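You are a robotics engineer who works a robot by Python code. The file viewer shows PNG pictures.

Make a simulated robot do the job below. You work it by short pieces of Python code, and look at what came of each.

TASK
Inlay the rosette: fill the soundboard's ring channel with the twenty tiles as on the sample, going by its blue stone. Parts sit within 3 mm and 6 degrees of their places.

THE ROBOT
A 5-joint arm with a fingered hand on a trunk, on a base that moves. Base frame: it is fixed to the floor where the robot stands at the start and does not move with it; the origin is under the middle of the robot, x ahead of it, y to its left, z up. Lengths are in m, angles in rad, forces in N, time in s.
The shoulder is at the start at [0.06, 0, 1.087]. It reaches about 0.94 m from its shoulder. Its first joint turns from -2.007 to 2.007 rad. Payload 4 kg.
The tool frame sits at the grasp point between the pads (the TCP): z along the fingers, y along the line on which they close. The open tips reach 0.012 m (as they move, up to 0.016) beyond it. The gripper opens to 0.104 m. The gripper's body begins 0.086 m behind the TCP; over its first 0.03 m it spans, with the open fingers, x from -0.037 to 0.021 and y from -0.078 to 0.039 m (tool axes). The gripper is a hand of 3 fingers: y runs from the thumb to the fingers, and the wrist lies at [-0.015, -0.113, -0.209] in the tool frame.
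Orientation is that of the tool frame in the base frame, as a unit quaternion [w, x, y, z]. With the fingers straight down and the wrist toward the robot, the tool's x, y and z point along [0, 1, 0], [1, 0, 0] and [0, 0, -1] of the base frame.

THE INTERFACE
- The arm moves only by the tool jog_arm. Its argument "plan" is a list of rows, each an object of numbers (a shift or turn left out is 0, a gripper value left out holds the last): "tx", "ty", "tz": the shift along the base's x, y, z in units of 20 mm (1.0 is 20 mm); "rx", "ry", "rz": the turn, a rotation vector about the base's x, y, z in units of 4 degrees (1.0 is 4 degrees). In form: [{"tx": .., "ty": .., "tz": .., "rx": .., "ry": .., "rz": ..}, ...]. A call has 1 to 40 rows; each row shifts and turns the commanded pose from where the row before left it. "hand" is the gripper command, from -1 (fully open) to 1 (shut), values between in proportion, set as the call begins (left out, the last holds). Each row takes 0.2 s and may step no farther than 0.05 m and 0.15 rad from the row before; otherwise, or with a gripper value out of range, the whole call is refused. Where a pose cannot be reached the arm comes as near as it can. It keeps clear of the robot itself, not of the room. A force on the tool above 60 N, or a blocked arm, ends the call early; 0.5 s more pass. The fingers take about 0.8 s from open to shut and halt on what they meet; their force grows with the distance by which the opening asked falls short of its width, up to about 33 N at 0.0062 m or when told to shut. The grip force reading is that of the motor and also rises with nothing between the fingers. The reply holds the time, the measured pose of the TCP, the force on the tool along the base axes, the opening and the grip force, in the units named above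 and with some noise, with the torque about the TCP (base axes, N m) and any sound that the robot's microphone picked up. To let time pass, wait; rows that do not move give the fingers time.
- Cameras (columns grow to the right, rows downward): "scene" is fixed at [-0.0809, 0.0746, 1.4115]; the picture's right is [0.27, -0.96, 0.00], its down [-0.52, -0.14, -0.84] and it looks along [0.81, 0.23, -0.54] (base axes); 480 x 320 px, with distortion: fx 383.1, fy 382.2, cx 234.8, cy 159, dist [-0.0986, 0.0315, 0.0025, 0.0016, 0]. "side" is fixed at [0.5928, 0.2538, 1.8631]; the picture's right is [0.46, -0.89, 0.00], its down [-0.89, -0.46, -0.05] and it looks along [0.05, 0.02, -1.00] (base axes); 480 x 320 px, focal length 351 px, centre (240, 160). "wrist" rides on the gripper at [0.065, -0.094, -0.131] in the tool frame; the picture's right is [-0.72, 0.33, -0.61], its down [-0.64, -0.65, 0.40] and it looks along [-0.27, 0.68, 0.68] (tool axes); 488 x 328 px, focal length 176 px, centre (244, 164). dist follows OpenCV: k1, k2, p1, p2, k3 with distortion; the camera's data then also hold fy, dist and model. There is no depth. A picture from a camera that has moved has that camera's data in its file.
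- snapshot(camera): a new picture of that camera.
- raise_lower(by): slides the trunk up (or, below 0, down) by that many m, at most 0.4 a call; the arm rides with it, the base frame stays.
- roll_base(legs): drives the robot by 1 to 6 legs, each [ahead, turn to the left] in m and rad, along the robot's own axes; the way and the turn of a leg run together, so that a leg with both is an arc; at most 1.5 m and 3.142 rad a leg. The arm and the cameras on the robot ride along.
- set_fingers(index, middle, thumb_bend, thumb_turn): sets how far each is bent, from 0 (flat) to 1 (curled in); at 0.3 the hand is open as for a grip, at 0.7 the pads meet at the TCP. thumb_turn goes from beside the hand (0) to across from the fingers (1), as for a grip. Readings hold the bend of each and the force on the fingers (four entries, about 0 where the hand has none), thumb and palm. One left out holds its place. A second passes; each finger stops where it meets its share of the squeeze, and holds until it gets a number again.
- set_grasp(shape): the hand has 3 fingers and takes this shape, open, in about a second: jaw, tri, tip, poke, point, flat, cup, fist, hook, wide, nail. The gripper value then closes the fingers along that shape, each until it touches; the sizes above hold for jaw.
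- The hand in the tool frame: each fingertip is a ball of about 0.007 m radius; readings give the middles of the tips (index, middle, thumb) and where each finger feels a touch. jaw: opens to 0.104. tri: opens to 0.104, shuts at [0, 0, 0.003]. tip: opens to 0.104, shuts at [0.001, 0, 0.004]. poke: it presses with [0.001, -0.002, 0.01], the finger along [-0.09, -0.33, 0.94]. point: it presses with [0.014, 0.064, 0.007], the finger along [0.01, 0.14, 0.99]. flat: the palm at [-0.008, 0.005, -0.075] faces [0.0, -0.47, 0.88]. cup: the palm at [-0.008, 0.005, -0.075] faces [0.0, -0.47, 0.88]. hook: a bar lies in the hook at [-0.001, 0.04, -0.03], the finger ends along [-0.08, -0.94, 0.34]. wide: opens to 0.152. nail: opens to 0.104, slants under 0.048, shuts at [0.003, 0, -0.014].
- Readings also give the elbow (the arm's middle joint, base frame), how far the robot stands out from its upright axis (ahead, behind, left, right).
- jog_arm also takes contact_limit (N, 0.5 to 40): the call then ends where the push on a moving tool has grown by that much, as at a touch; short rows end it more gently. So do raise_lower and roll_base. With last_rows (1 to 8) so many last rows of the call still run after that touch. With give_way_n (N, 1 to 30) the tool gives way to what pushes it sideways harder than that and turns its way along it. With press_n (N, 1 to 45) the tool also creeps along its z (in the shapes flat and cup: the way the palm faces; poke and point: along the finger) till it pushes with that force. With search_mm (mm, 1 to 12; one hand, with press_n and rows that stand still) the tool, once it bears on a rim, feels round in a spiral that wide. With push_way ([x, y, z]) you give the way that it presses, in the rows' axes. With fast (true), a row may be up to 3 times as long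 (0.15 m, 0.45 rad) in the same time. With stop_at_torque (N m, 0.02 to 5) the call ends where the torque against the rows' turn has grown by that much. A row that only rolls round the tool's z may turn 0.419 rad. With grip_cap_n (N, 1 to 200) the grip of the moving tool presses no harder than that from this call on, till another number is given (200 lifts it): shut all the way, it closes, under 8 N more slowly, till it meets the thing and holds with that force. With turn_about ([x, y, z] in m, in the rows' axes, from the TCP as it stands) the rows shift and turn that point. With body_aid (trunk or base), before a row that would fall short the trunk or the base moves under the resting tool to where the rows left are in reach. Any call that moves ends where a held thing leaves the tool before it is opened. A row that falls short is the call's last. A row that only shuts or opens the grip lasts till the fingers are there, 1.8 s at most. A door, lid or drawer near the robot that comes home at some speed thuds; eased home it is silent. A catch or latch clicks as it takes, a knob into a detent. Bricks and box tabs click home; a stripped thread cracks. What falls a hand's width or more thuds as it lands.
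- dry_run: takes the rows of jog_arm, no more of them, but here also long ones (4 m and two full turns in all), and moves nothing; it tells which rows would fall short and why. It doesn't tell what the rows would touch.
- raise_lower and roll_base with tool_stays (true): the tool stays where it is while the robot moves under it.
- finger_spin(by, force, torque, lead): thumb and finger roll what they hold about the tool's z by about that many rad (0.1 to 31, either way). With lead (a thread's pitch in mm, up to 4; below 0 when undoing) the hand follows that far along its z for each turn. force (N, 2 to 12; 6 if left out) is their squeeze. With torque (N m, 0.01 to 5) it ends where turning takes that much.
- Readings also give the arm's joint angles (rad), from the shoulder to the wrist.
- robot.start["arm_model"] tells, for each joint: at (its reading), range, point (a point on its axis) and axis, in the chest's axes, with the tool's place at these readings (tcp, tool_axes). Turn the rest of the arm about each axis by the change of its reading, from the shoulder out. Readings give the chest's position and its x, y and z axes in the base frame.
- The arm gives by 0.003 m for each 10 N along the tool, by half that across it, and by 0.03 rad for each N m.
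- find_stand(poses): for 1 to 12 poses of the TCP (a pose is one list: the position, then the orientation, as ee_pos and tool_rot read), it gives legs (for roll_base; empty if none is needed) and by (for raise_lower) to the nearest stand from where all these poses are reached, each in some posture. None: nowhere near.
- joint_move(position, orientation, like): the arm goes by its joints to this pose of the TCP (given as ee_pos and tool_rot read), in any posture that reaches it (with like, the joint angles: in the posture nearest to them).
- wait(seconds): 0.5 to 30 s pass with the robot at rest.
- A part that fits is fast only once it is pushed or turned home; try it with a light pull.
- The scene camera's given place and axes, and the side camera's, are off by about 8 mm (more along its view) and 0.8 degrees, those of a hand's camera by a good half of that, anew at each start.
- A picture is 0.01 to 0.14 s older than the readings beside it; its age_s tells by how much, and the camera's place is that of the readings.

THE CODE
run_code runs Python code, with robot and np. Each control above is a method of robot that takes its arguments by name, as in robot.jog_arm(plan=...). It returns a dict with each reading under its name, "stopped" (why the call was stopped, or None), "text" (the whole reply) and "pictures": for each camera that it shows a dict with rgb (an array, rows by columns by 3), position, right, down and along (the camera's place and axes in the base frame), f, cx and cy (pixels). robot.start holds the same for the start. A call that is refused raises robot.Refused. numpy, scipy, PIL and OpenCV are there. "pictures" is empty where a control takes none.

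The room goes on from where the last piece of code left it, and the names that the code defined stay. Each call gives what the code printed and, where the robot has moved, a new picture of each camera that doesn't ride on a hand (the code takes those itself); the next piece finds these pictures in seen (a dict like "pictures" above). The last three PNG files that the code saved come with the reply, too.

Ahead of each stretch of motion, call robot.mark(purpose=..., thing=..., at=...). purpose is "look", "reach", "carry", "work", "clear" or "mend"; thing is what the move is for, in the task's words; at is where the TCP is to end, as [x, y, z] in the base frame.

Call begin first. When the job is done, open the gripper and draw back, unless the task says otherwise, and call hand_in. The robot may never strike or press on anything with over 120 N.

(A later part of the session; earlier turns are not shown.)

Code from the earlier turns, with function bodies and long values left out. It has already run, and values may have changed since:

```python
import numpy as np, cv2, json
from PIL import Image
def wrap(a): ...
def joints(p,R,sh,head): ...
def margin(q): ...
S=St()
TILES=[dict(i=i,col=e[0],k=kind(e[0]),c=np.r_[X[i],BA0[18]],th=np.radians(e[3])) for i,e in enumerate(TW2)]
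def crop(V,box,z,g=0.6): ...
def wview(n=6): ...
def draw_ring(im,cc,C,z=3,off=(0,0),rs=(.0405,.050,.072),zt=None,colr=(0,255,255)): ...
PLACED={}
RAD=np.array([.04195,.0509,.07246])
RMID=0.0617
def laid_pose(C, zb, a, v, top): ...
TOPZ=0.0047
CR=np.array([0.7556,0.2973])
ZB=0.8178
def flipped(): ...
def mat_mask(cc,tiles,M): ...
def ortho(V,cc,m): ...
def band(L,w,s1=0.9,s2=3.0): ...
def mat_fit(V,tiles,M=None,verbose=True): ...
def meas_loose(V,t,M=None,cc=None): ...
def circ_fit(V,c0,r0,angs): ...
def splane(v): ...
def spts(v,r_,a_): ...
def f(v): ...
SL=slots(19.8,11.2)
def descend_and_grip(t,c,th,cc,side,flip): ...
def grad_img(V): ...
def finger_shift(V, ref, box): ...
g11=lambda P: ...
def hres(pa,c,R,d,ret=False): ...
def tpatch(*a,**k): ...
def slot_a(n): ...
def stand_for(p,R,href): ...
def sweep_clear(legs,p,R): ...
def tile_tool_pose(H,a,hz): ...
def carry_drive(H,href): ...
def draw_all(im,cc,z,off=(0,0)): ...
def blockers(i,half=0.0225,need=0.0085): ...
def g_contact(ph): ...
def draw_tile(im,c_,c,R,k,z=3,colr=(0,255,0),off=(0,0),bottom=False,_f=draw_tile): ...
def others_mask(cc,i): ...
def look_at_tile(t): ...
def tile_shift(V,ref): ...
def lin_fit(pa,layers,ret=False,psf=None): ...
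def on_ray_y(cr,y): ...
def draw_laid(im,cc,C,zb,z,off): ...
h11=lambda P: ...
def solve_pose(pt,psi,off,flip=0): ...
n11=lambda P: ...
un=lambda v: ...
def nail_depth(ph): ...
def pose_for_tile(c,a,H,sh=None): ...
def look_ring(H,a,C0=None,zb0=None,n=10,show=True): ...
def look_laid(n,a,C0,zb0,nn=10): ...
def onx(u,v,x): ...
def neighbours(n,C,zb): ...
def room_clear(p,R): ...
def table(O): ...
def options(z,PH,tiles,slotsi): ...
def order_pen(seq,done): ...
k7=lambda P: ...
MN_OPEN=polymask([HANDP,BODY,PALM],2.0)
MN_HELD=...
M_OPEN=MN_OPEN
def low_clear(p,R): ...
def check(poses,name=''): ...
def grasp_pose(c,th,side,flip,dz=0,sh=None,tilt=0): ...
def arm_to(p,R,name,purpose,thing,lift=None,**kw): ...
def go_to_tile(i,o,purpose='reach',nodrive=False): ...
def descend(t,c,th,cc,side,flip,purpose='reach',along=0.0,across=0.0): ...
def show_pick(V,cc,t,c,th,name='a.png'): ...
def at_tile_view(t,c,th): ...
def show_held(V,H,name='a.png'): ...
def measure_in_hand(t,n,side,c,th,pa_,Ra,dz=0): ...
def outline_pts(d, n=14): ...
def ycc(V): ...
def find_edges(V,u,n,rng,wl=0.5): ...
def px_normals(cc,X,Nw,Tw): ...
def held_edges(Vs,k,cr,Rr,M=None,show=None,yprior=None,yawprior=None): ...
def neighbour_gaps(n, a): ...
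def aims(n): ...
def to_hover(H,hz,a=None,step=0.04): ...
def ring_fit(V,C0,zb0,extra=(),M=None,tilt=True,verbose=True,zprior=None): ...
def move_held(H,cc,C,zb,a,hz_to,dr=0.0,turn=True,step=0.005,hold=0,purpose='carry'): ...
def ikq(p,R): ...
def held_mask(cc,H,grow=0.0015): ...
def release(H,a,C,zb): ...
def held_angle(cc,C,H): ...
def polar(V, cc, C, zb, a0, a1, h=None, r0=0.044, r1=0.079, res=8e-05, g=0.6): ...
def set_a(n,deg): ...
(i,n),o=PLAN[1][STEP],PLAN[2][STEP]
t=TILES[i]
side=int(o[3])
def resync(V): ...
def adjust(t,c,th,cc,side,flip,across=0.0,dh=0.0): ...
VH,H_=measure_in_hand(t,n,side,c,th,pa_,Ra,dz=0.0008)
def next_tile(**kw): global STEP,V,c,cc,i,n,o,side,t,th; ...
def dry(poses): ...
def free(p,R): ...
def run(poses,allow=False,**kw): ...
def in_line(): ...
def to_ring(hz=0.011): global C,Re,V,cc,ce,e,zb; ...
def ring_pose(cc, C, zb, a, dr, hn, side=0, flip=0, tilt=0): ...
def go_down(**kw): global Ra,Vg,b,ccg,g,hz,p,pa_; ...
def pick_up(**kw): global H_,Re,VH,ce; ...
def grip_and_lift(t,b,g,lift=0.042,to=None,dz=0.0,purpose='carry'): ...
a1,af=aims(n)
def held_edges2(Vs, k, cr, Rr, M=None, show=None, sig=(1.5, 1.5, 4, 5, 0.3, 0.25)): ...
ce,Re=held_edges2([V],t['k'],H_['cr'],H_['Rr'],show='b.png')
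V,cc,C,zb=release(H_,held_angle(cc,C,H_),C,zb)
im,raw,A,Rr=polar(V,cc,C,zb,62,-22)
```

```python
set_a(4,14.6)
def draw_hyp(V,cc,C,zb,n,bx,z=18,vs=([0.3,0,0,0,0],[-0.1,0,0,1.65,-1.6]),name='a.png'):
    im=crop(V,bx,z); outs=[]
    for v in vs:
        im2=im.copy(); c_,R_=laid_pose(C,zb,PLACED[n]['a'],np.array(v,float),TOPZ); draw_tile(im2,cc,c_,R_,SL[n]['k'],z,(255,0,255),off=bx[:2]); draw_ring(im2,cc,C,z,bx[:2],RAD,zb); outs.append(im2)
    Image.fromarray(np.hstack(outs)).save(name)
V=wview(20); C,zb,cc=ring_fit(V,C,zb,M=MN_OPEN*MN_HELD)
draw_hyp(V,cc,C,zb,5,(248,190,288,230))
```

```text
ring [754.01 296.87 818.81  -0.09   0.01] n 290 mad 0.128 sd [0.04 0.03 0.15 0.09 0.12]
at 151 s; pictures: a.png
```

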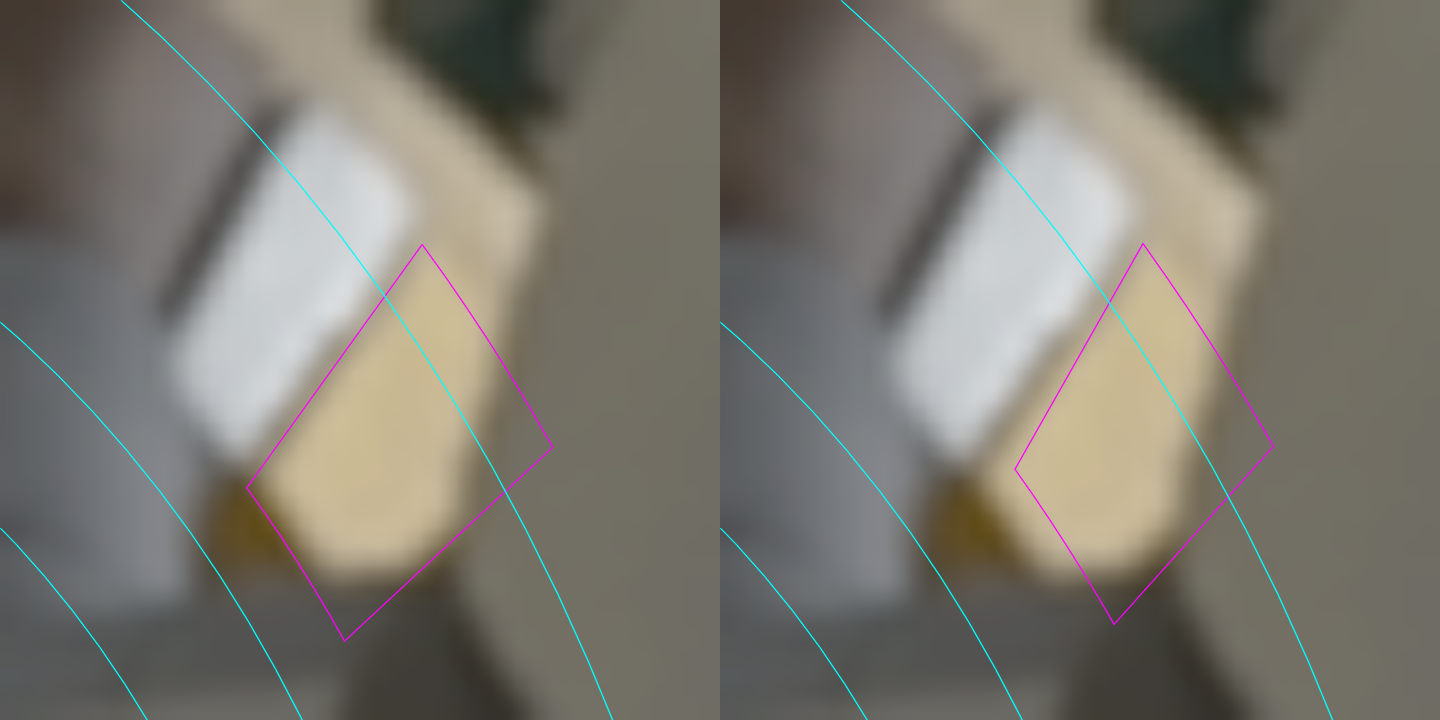

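```python
next_tile()
```

```text
tile 0 K slot 15 [-75. -76.  18.] [1. 0. 0. 1. 0.] h now -71.1
legs [[-0.035, 0.314]] end [0.0287 0.1747] -54.7 clear 0.060 margin 0.19 cost 0.0
pre-drive pose [0.5389 0.284  0.8435] hand clearance 0.037
reach rows 9 room 0.053 low 0.048 joint margin 0.19
drove: off by mm [ 0.6 -0.9] deg 0.1 stopped None
mat: shift [0.34 4.3  0.91] turn [ 0.01 -0.05 -0.05] ncc 0.93 n 2253
tile moved [-1.7  2.5  0. ] 0.3 arm off [1.  4.9 1.7]
h -74.6
at 155 s; pictures: scene, side, a.png
```

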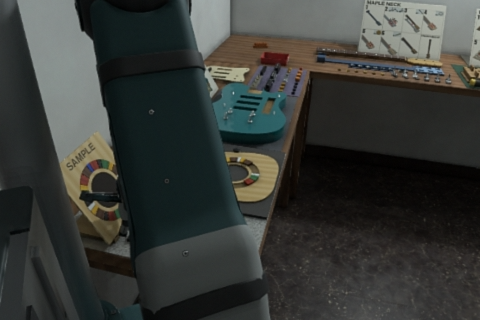

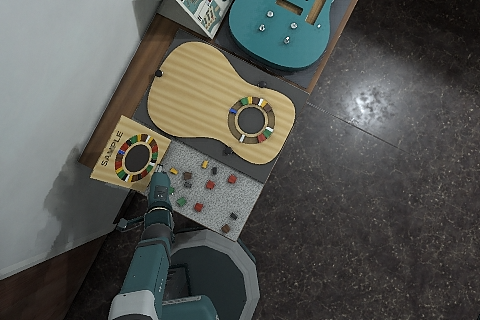

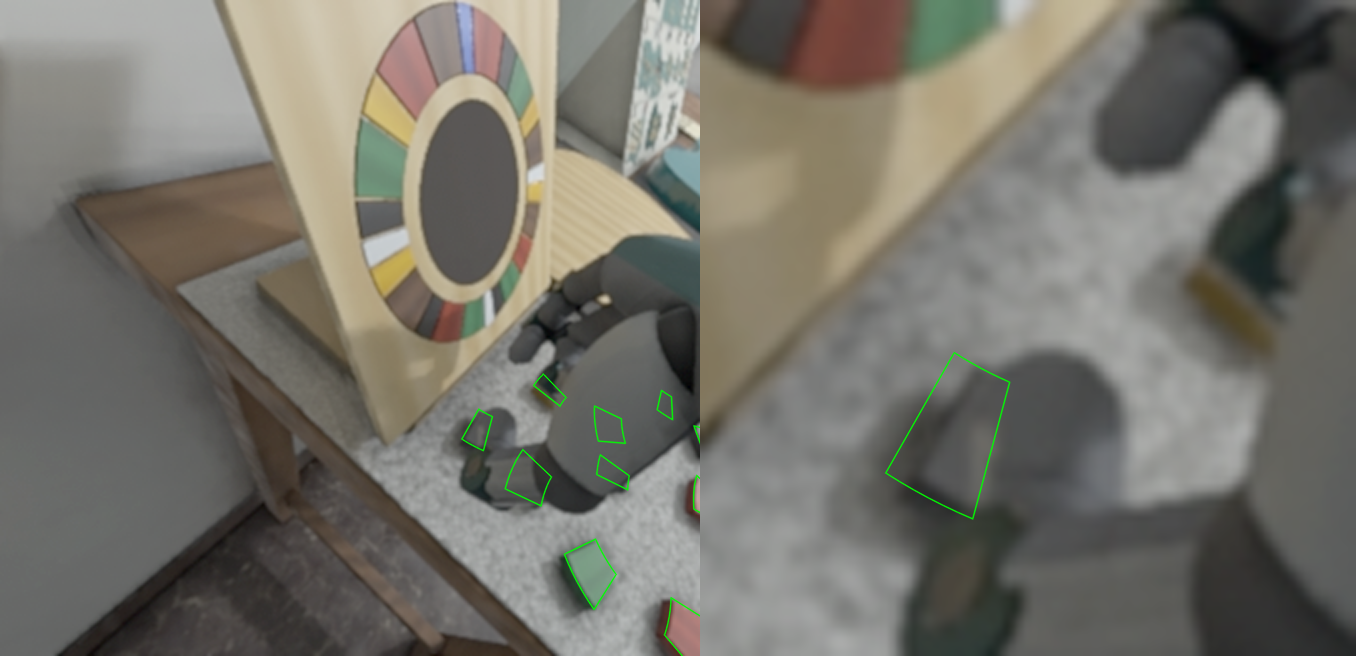

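```python
c,th=t['c'].copy(),t['th']; show_pick(V,cc,t,c,th)
for j in (4,8):
    try:
        cj,thj=meas_loose(V,TILES[j],M_OPEN*others_mask(cc,j),cc); print(j,((cj-TILES[j]['c'])*1e3).round(2),np.degrees(wrap(thj-TILES[j]['th'])))
    except Exception as e: print(j,e)
p,R,b,g,ph=grasp_pose(c,th,side,0); print(np.degrees(ph),room_clear(p,R),low_clear(p,R))
```

```text
4 [ 0.22 -1.04  0.  ] -0.31583608846962563
8 [ 0.09 -0.56  0.  ] 1.1381014675557135
18.106592727989796 0.015839050458381316 0.014557810582994768
at 155 s; pictures: a.png
```

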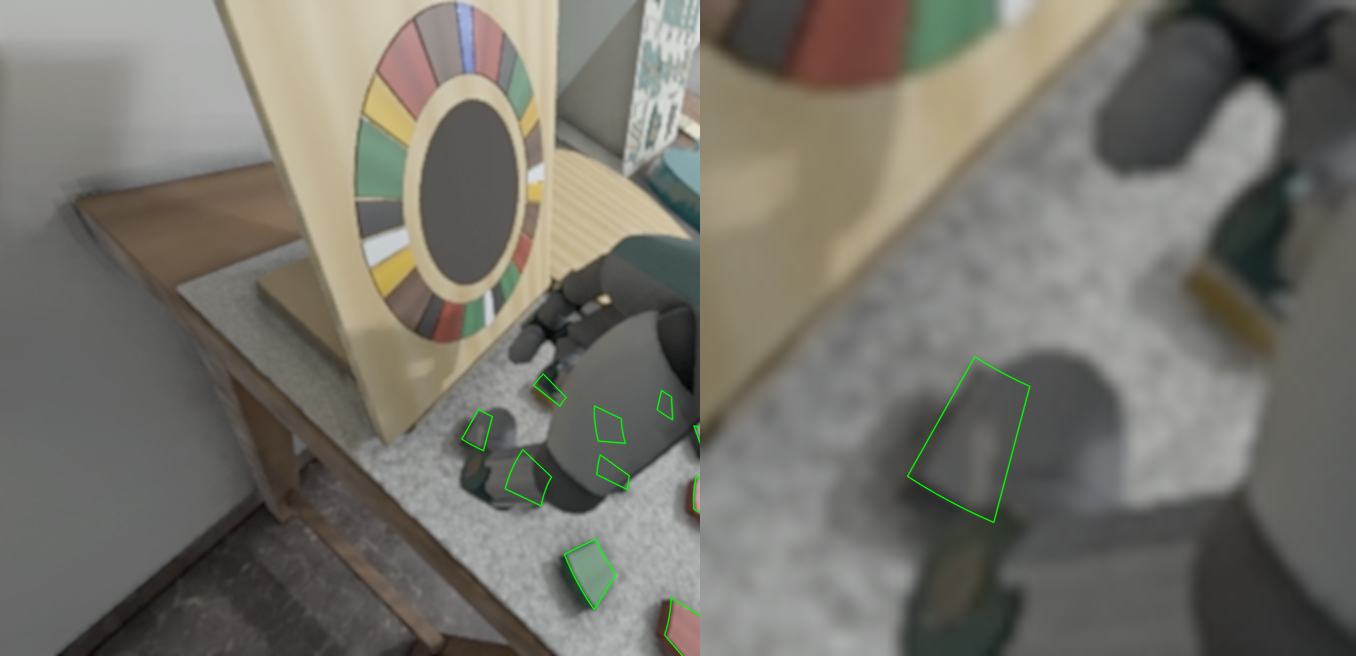

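```python
c=t['c']+[0,-0.0004,0]
go_down()
```

```text
down rows 5 room 0.019 low 0.013 joint margin 0.19
at tile: lean 17.5 F [ 0.6 -1.3  0.2] [0.0, 0.0, 0.0, 0.1, 0.0, 0.1] None
mat: shift [ 0.16  5.17 -0.59] turn [ 0.   -0.01  0.02] ncc 0.96 n 511
tile from pinch: along 0.8 across 0.1 mm, yaw -0.0; nails over mat 5.01 mm
at 156 s; pictures: scene, side, a.png
```

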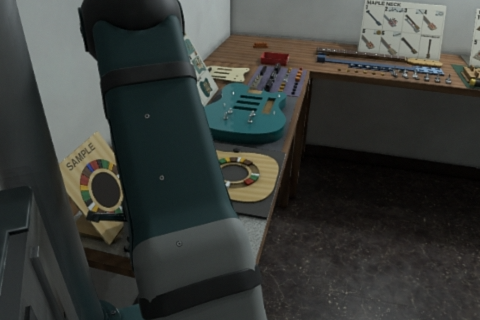

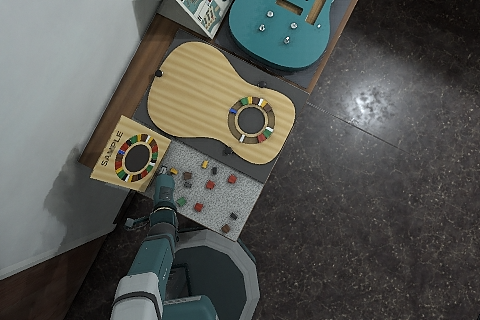

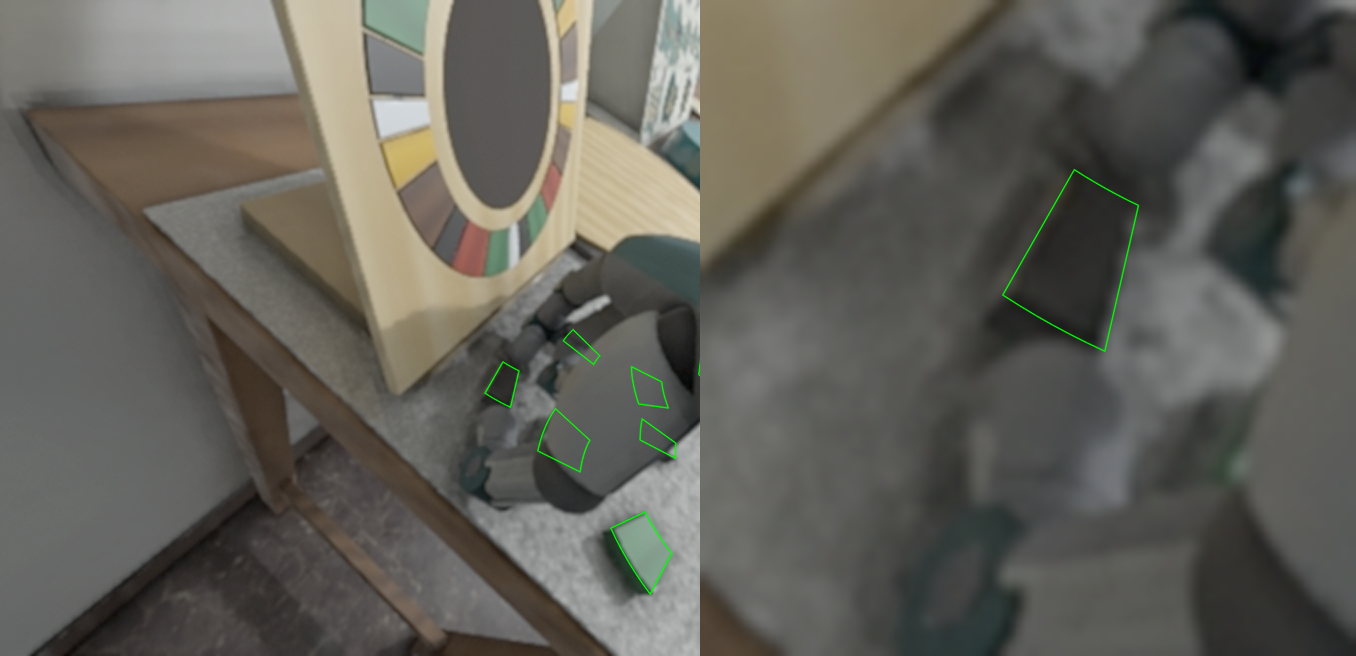

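```python
def roll_here(H,a):
    c_=np.r_[CR+RMID*np.array([np.cos(a),np.sin(a)]),ZB+0.004]; p_,R_,b_,g_,e_=pose_for_tile(c_,a,H); q=joints(p_,R_,S.sh,S.head)
    print('from here: roll %.1f deg, margin %.2f'%(np.degrees(e_),margin(q)),q.round(2)); return np.degrees(e_)
pick_up(lift=0.032)
a1,af=aims(n); print(np.degrees([a1,af])); roll_here(H_,af)
```

```text
gripped: spacing 31.8 [6.5, 0.0, 0.0, 0.1, 7.0, 0.0] [[0.0024, 0.0152, -0.0132], [0.003, -0.0166, -0.0148]] [[-0.0012, 0.0105, -0.0078], None, [0.0, -0.0113, -0.008]] [-1.   0.   1.2]
lift rows 4 room 0.022 low 0.019 joint margin 0.19
lifted: spacing 31.8 [6.2, 0.0, 0.0, 0.0, 6.4, 0.0] [[0.0024, 0.0152, -0.0132], [0.003, -0.0166, -0.0148]] [[-0.0011, 0.0103, -0.0082], None, [0.0002, -0.0108, -0.008]]
in hand: before [-0.5  3.8 -7.8] fit [ 0.52  1.34 -7.47] yaw change -1.5 sd [0.12 0.03 0.05] yaw to pinch -1.6
edges: n 20 c [ 0.26 -2.41 -7.54] yaw -2.1 grow -0.15 px sd [1.22 0.15 1.53 0.16] mad 0.06
[-190.8113 -189.4183]
from here: roll 0.4 deg, margin 0.60 [-1.19  0.87  1.64 -0.07  0.48]
at 159 s; pictures: scene, side, b.png, a.png
```

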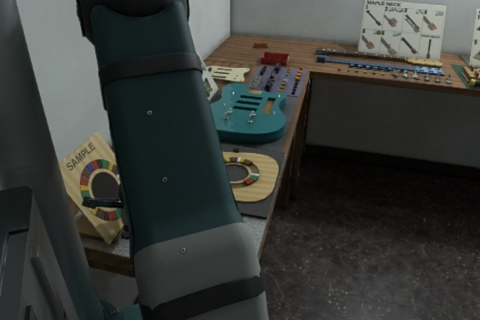

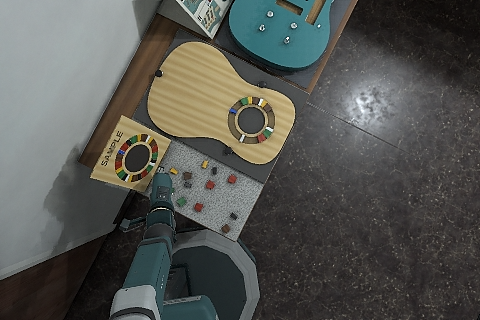

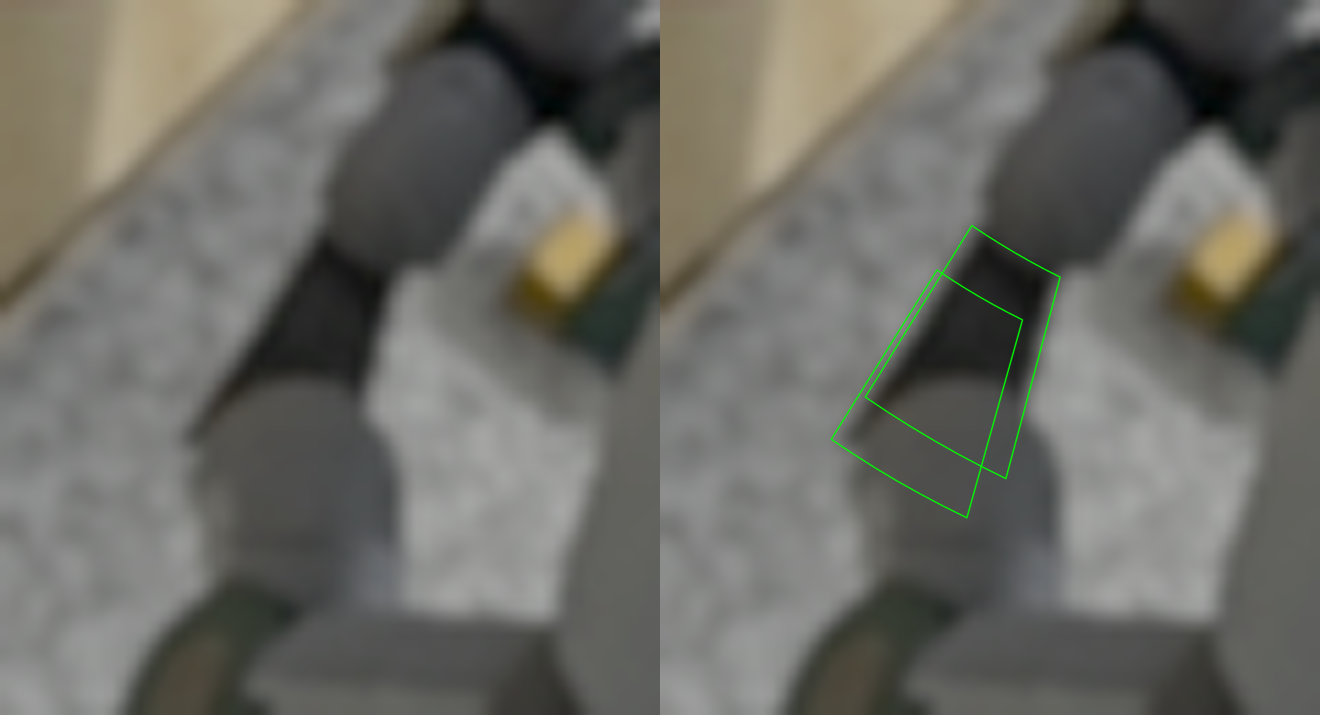

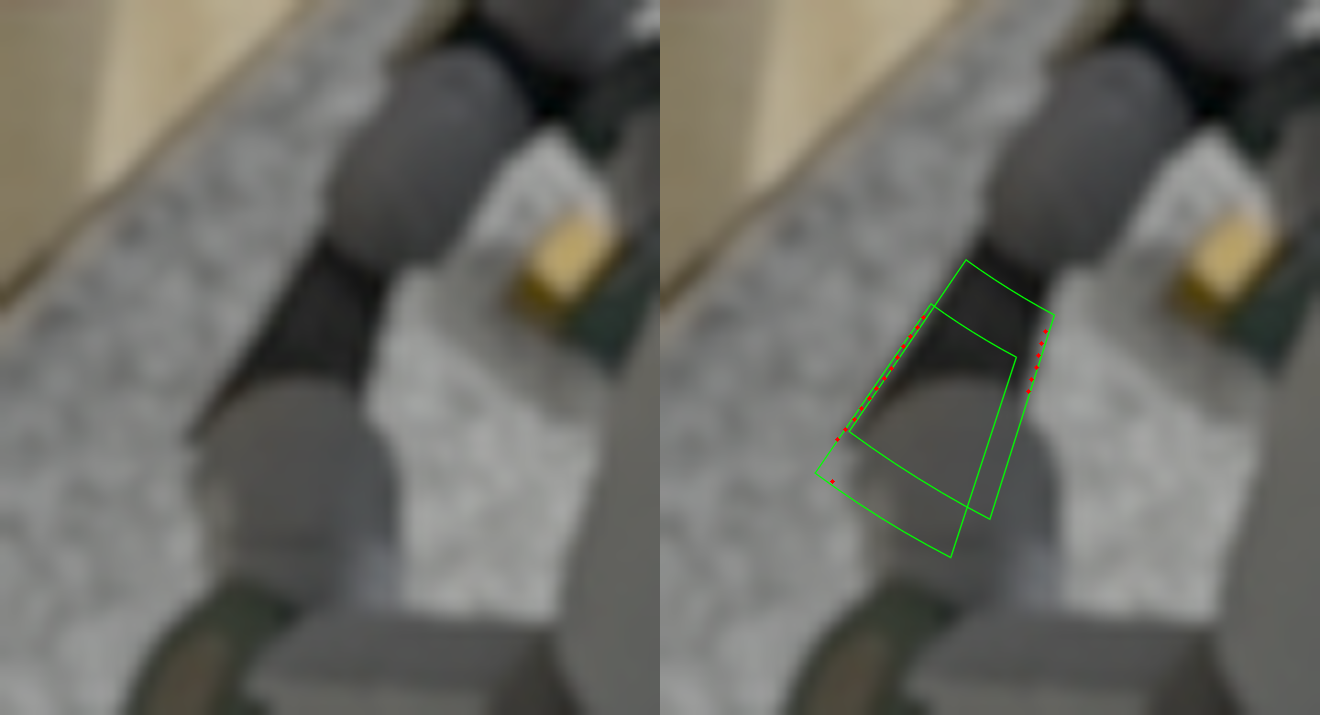

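```python
def to_ring(hz=0.011):
    global V,cc,C,zb,e,ce,Re
    to_hover(H_,hz,a1); V,cc,C,zb,e=look_ring(H_,a1); refit()
def refit():
    global ce,Re
    ce,Re=held_edges2([V],t['k'],H_['cr'],H_['Rr'],show='b.png',sig=(1.5,0.3 if t['k']=='N' else 1.2,4,3,0.3,0.25))
resync(VH); to_ring(0.012)
```

```text
tile roll -1.0 deg
carry rows 9 room 0.044 low 0.040 joint margin 0.23
[6.4, 0.1, 0.1, 0.0, 6.4, 0.0] [[0.0024, 0.0152, -0.0132], [0.003, -0.0166, -0.0148]] [[-0.0011, 0.0101, -0.0078], None, [0.0002, -0.0108, -0.0077]]
ring [755.02 294.77 818.32  -0.    -0.5 ] n 233 mad 0.08 sd [0.31 0.06 0.51 0.13 0.17]
tile off: radial 0.34 tang -2.72 mm, yaw -0.3 deg, bottom over board 12.56 mm, tilt [-0.1 -1.2]
edges2: n 21 c [ 0.17  1.05 -7.62] yaw -0.5 roll 0.9 grow -0.28 px sd [1.84 0.16 1.43 3.73 0.4  0.24] rms 0.20
at 161 s; pictures: scene, side, a.png, b.png
```

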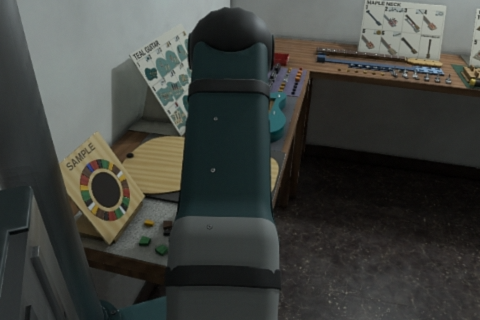

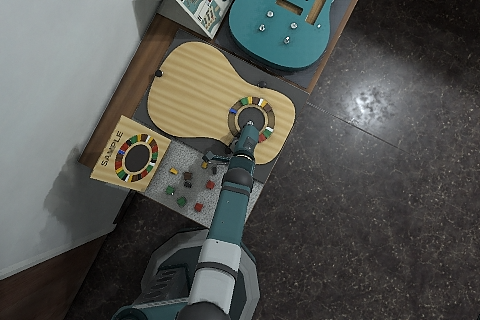

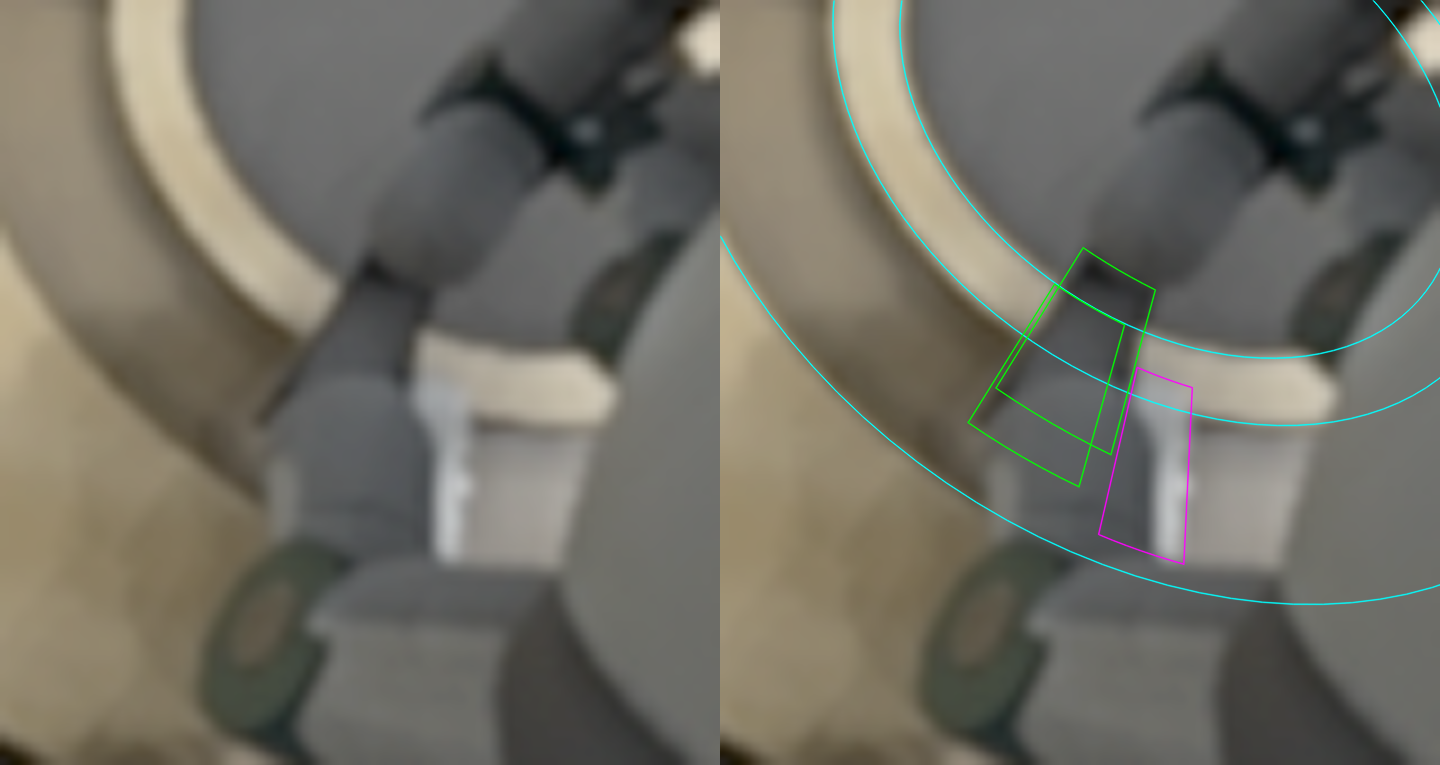

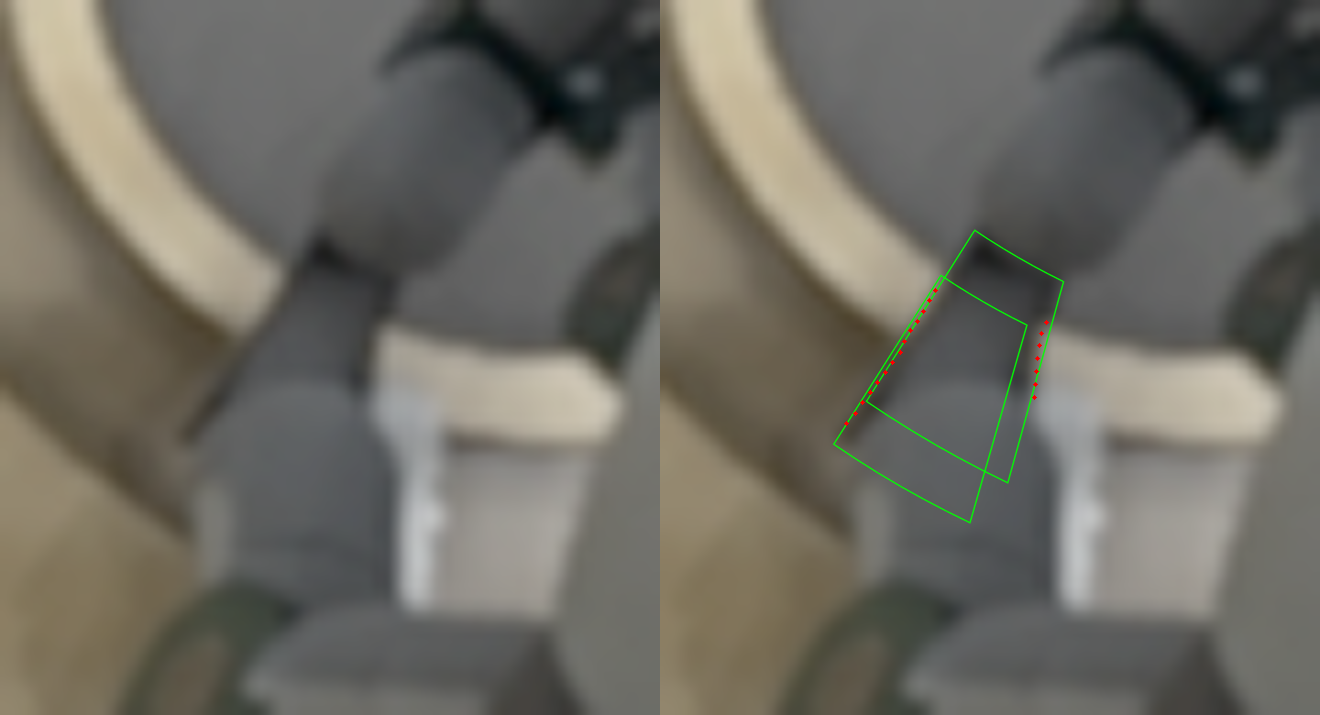

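```python
H_['cr']=(H_['cr']+ce)/2
move_held(H_,cc,C,zb,a1,0.0015); V,cc,C,zb,e=look_ring(H_,af,C,zb); refit()
```

```text
tile off: radial 0.49 tang -2.53 mm, yaw -0.3 deg, bottom over board 12.58 mm, tilt [-0.1 -1.2]
moved 4 rows; F [0.3 0.1 0.2] [6.4, 0.1, 0.1, 0.0, 6.5, 0.0] [[0.0024, 0.0152, -0.0132], [0.003, -0.0166, -0.0148]] [[-0.0008, 0.0096, -0.008], None, [0.0007, -0.0109, -0.0083]]
ring [755.8  294.79 818.64   0.02  -0.33] n 244 mad 0.09 sd [0.39 0.05 0.54 0.12 0.17]
tile off: radial 0.09 tang -0.24 mm, yaw -1.5 deg, bottom over board 1.99 mm, tilt [-0.2 -0.8]
edges2: n 12 c [-0.6   1.33 -7.88] yaw 9.6 roll 1.2 grow -0.38 px sd [1.93 0.46 5.74 4.2  0.4  0.35] rms 0.35
at 162 s; pictures: scene, side, a.png, b.png
```

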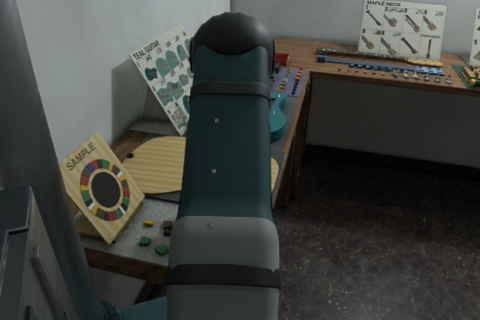

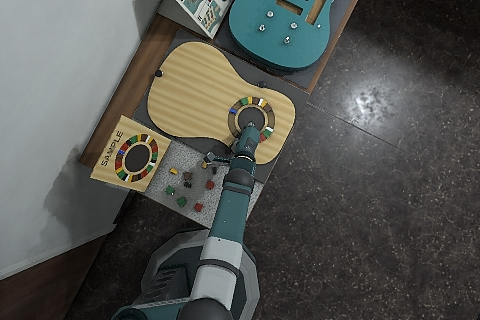

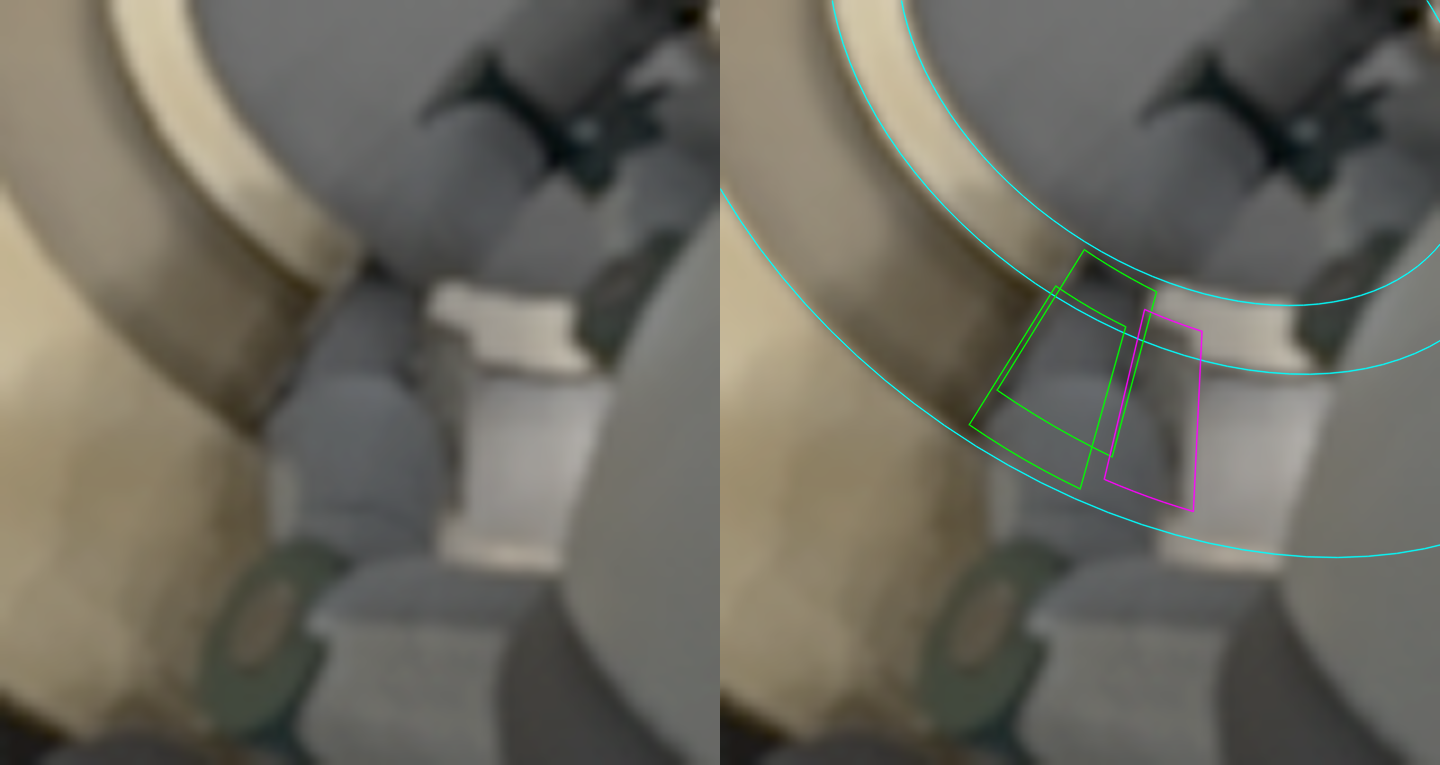

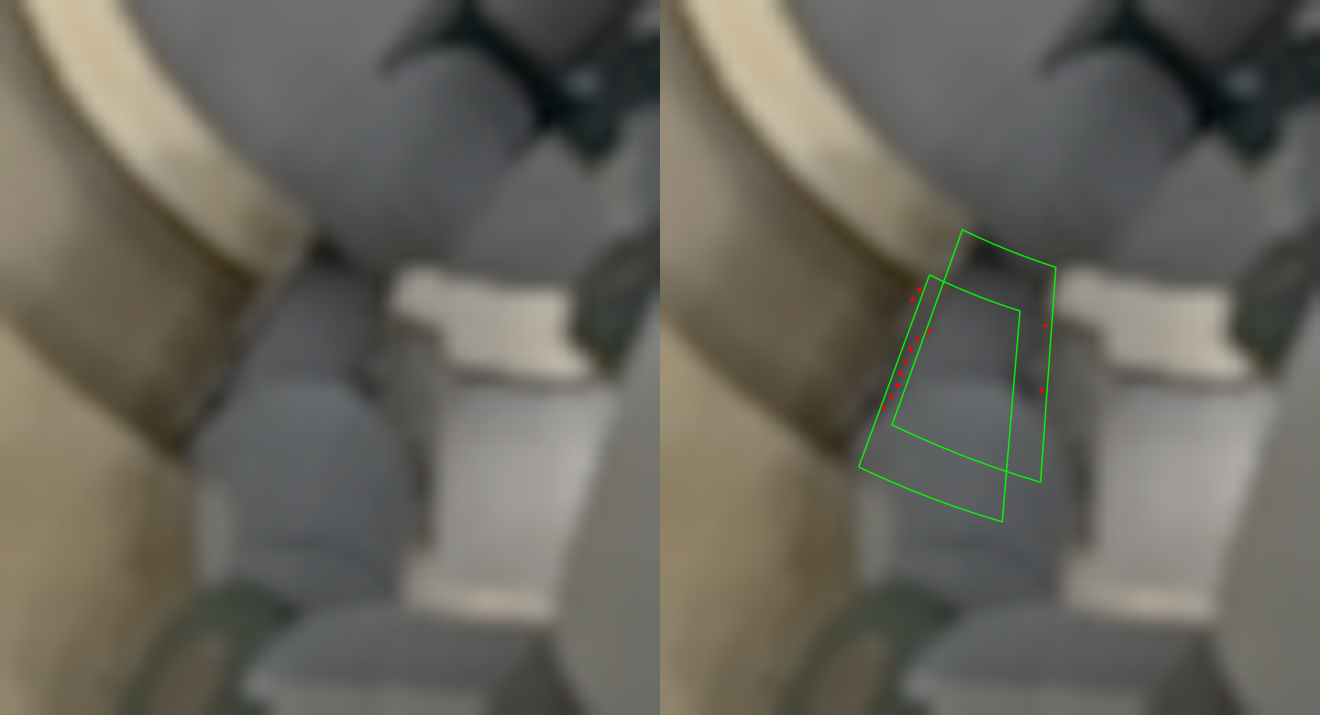

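```python
move_held(H_,cc,C,zb,af,-0.002); V,cc,C,zb,e=look_ring(H_,af,C,zb)
```

```text
tile off: radial 0.09 tang -0.24 mm, yaw -1.5 deg, bottom over board 1.99 mm, tilt [-0.2 -0.8]
moved 1 rows; F [-0.1  0.7 -0.1] [6.4, 0.0, 0.0, 0.1, 6.3, 0.1] [[0.0024, 0.0152, -0.0132], [0.003, -0.0166, -0.0148]] [[-0.0012, 0.0089, -0.0082], None, [-0.0001, -0.0107, -0.0079]]
ring [754.41 294.23 817.82  -0.    -0.5 ] n 239 mad 0.074 sd [0.4  0.05 0.51 0.12 0.16]
tile off: radial -0.52 tang -0.09 mm, yaw 0.3 deg, bottom over board -2.25 mm, tilt [-0.3  0.9]
at 163 s; pictures: scene, side, a.png
```

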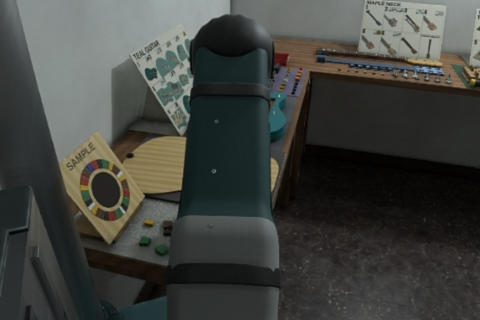

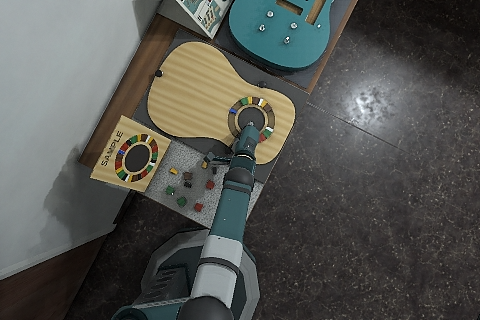

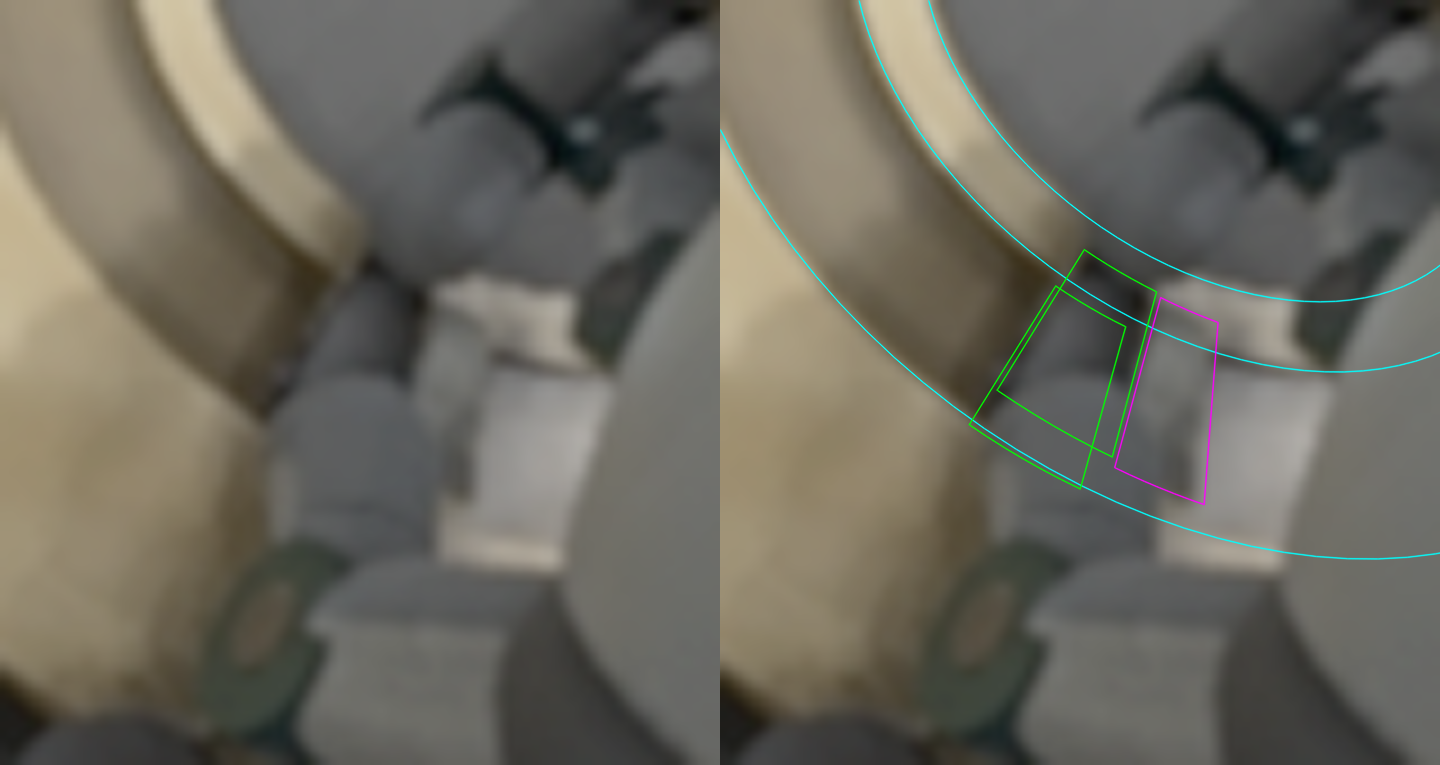

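```python
def let_go(span=42):
    global V,cc,C,zb
    V,cc,C,zb=release(H_,held_angle(cc,C,H_),C,zb); a=np.degrees(PLACED[n]['a']); print('laid at %.1f (nominal %.1f)'%(a,np.degrees(slot_a(n))))
    Image.fromarray(polar(V,cc,C,zb,round(a)+span,round(a)-span)[0]).save('b.png')
let_go()
```

```text
opened [-1.2  0.   0. ] [0.0, 0.0, 0.1, 0.1, 0.1, 0.0]
ring [754.39 294.22 818.03  -0.02  -0.52] n 236 mad 0.083 sd [0.42 0.05 0.55 0.13 0.17]
laid at -189.5 (nominal -189.6)
at 164 s; pictures: scene, side, a.png, b.png
```

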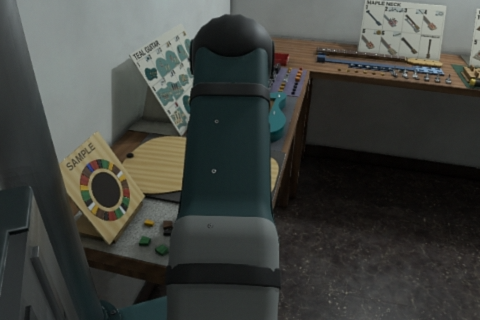

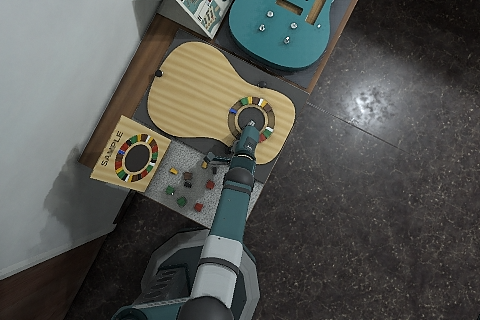

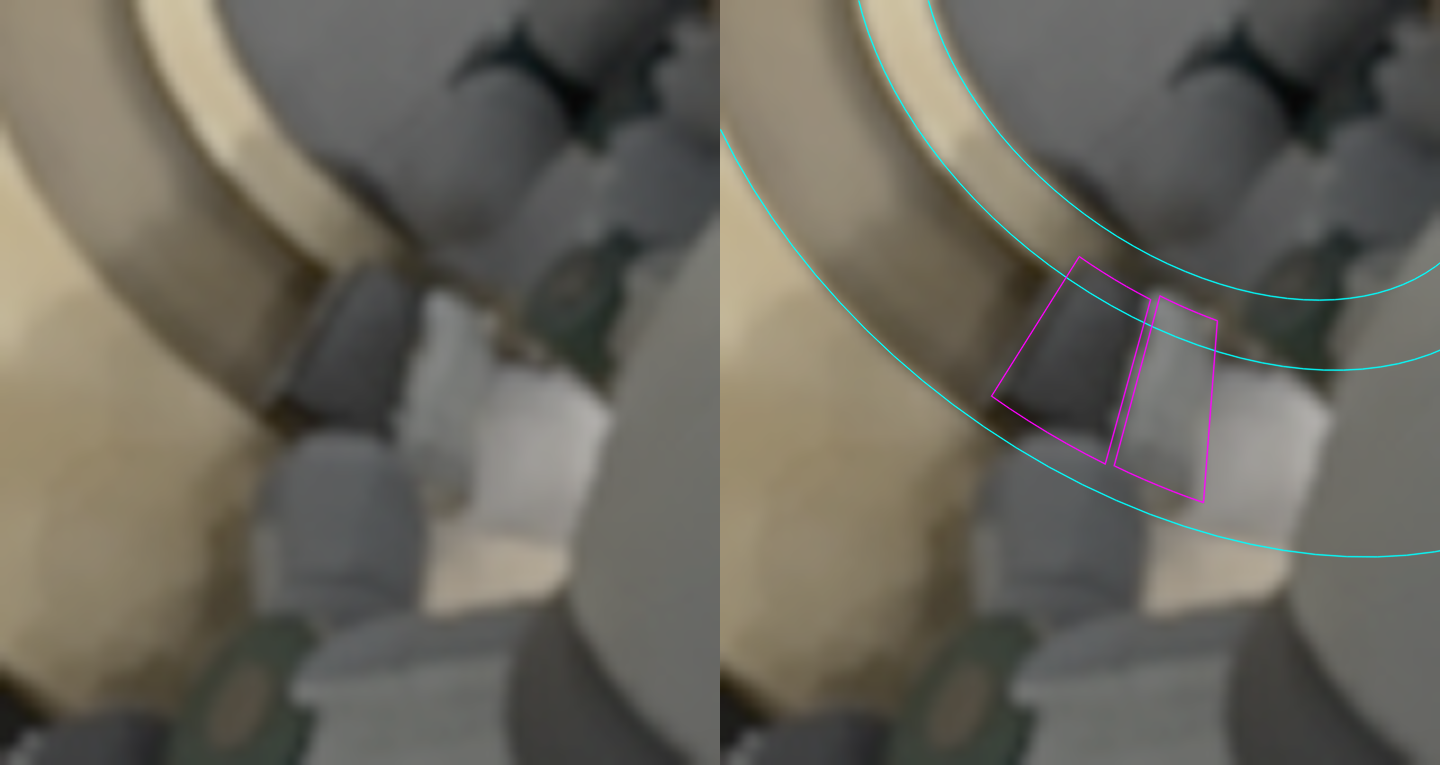

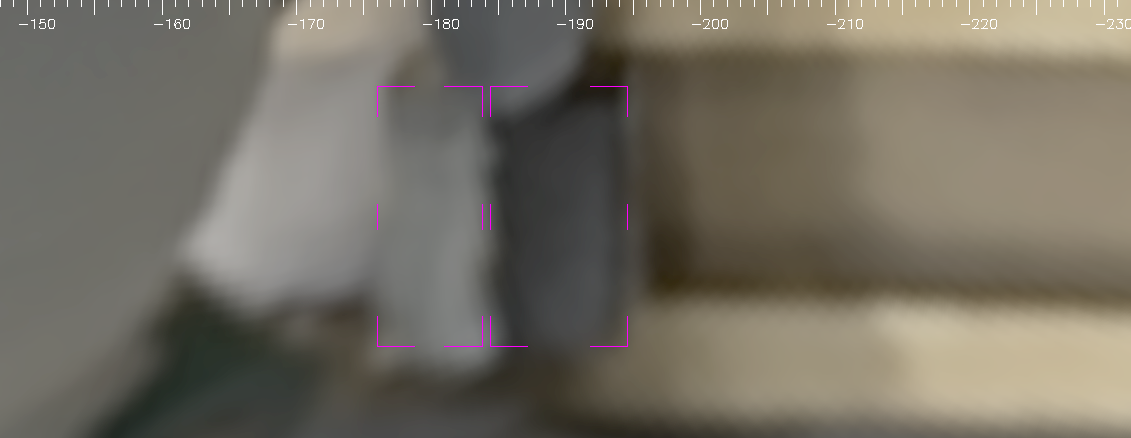

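```python
next_tile(); print(t['c'],np.degrees(t['th']))
```

```text
tile 7 Y slot 14 [-76. -64.   9.] [1. 0. 0. 0. 0.] h now -74.6
lean 10.1, no drive
reach rows 6 room 0.114 low 0.043 joint margin 0.44
mat: shift [ 1.93  4.22 -0.43] turn [-0.04 -0.13 -0.  ] ncc 0.73 n 14952
tile moved [-0.6  0.   0. ] -1.0 arm off [2.  1.7 1.6]
h -74.7
[0.5771 0.3638 0.809 ] 189.62391844858683
at 166 s; pictures: scene, side, a.png
```

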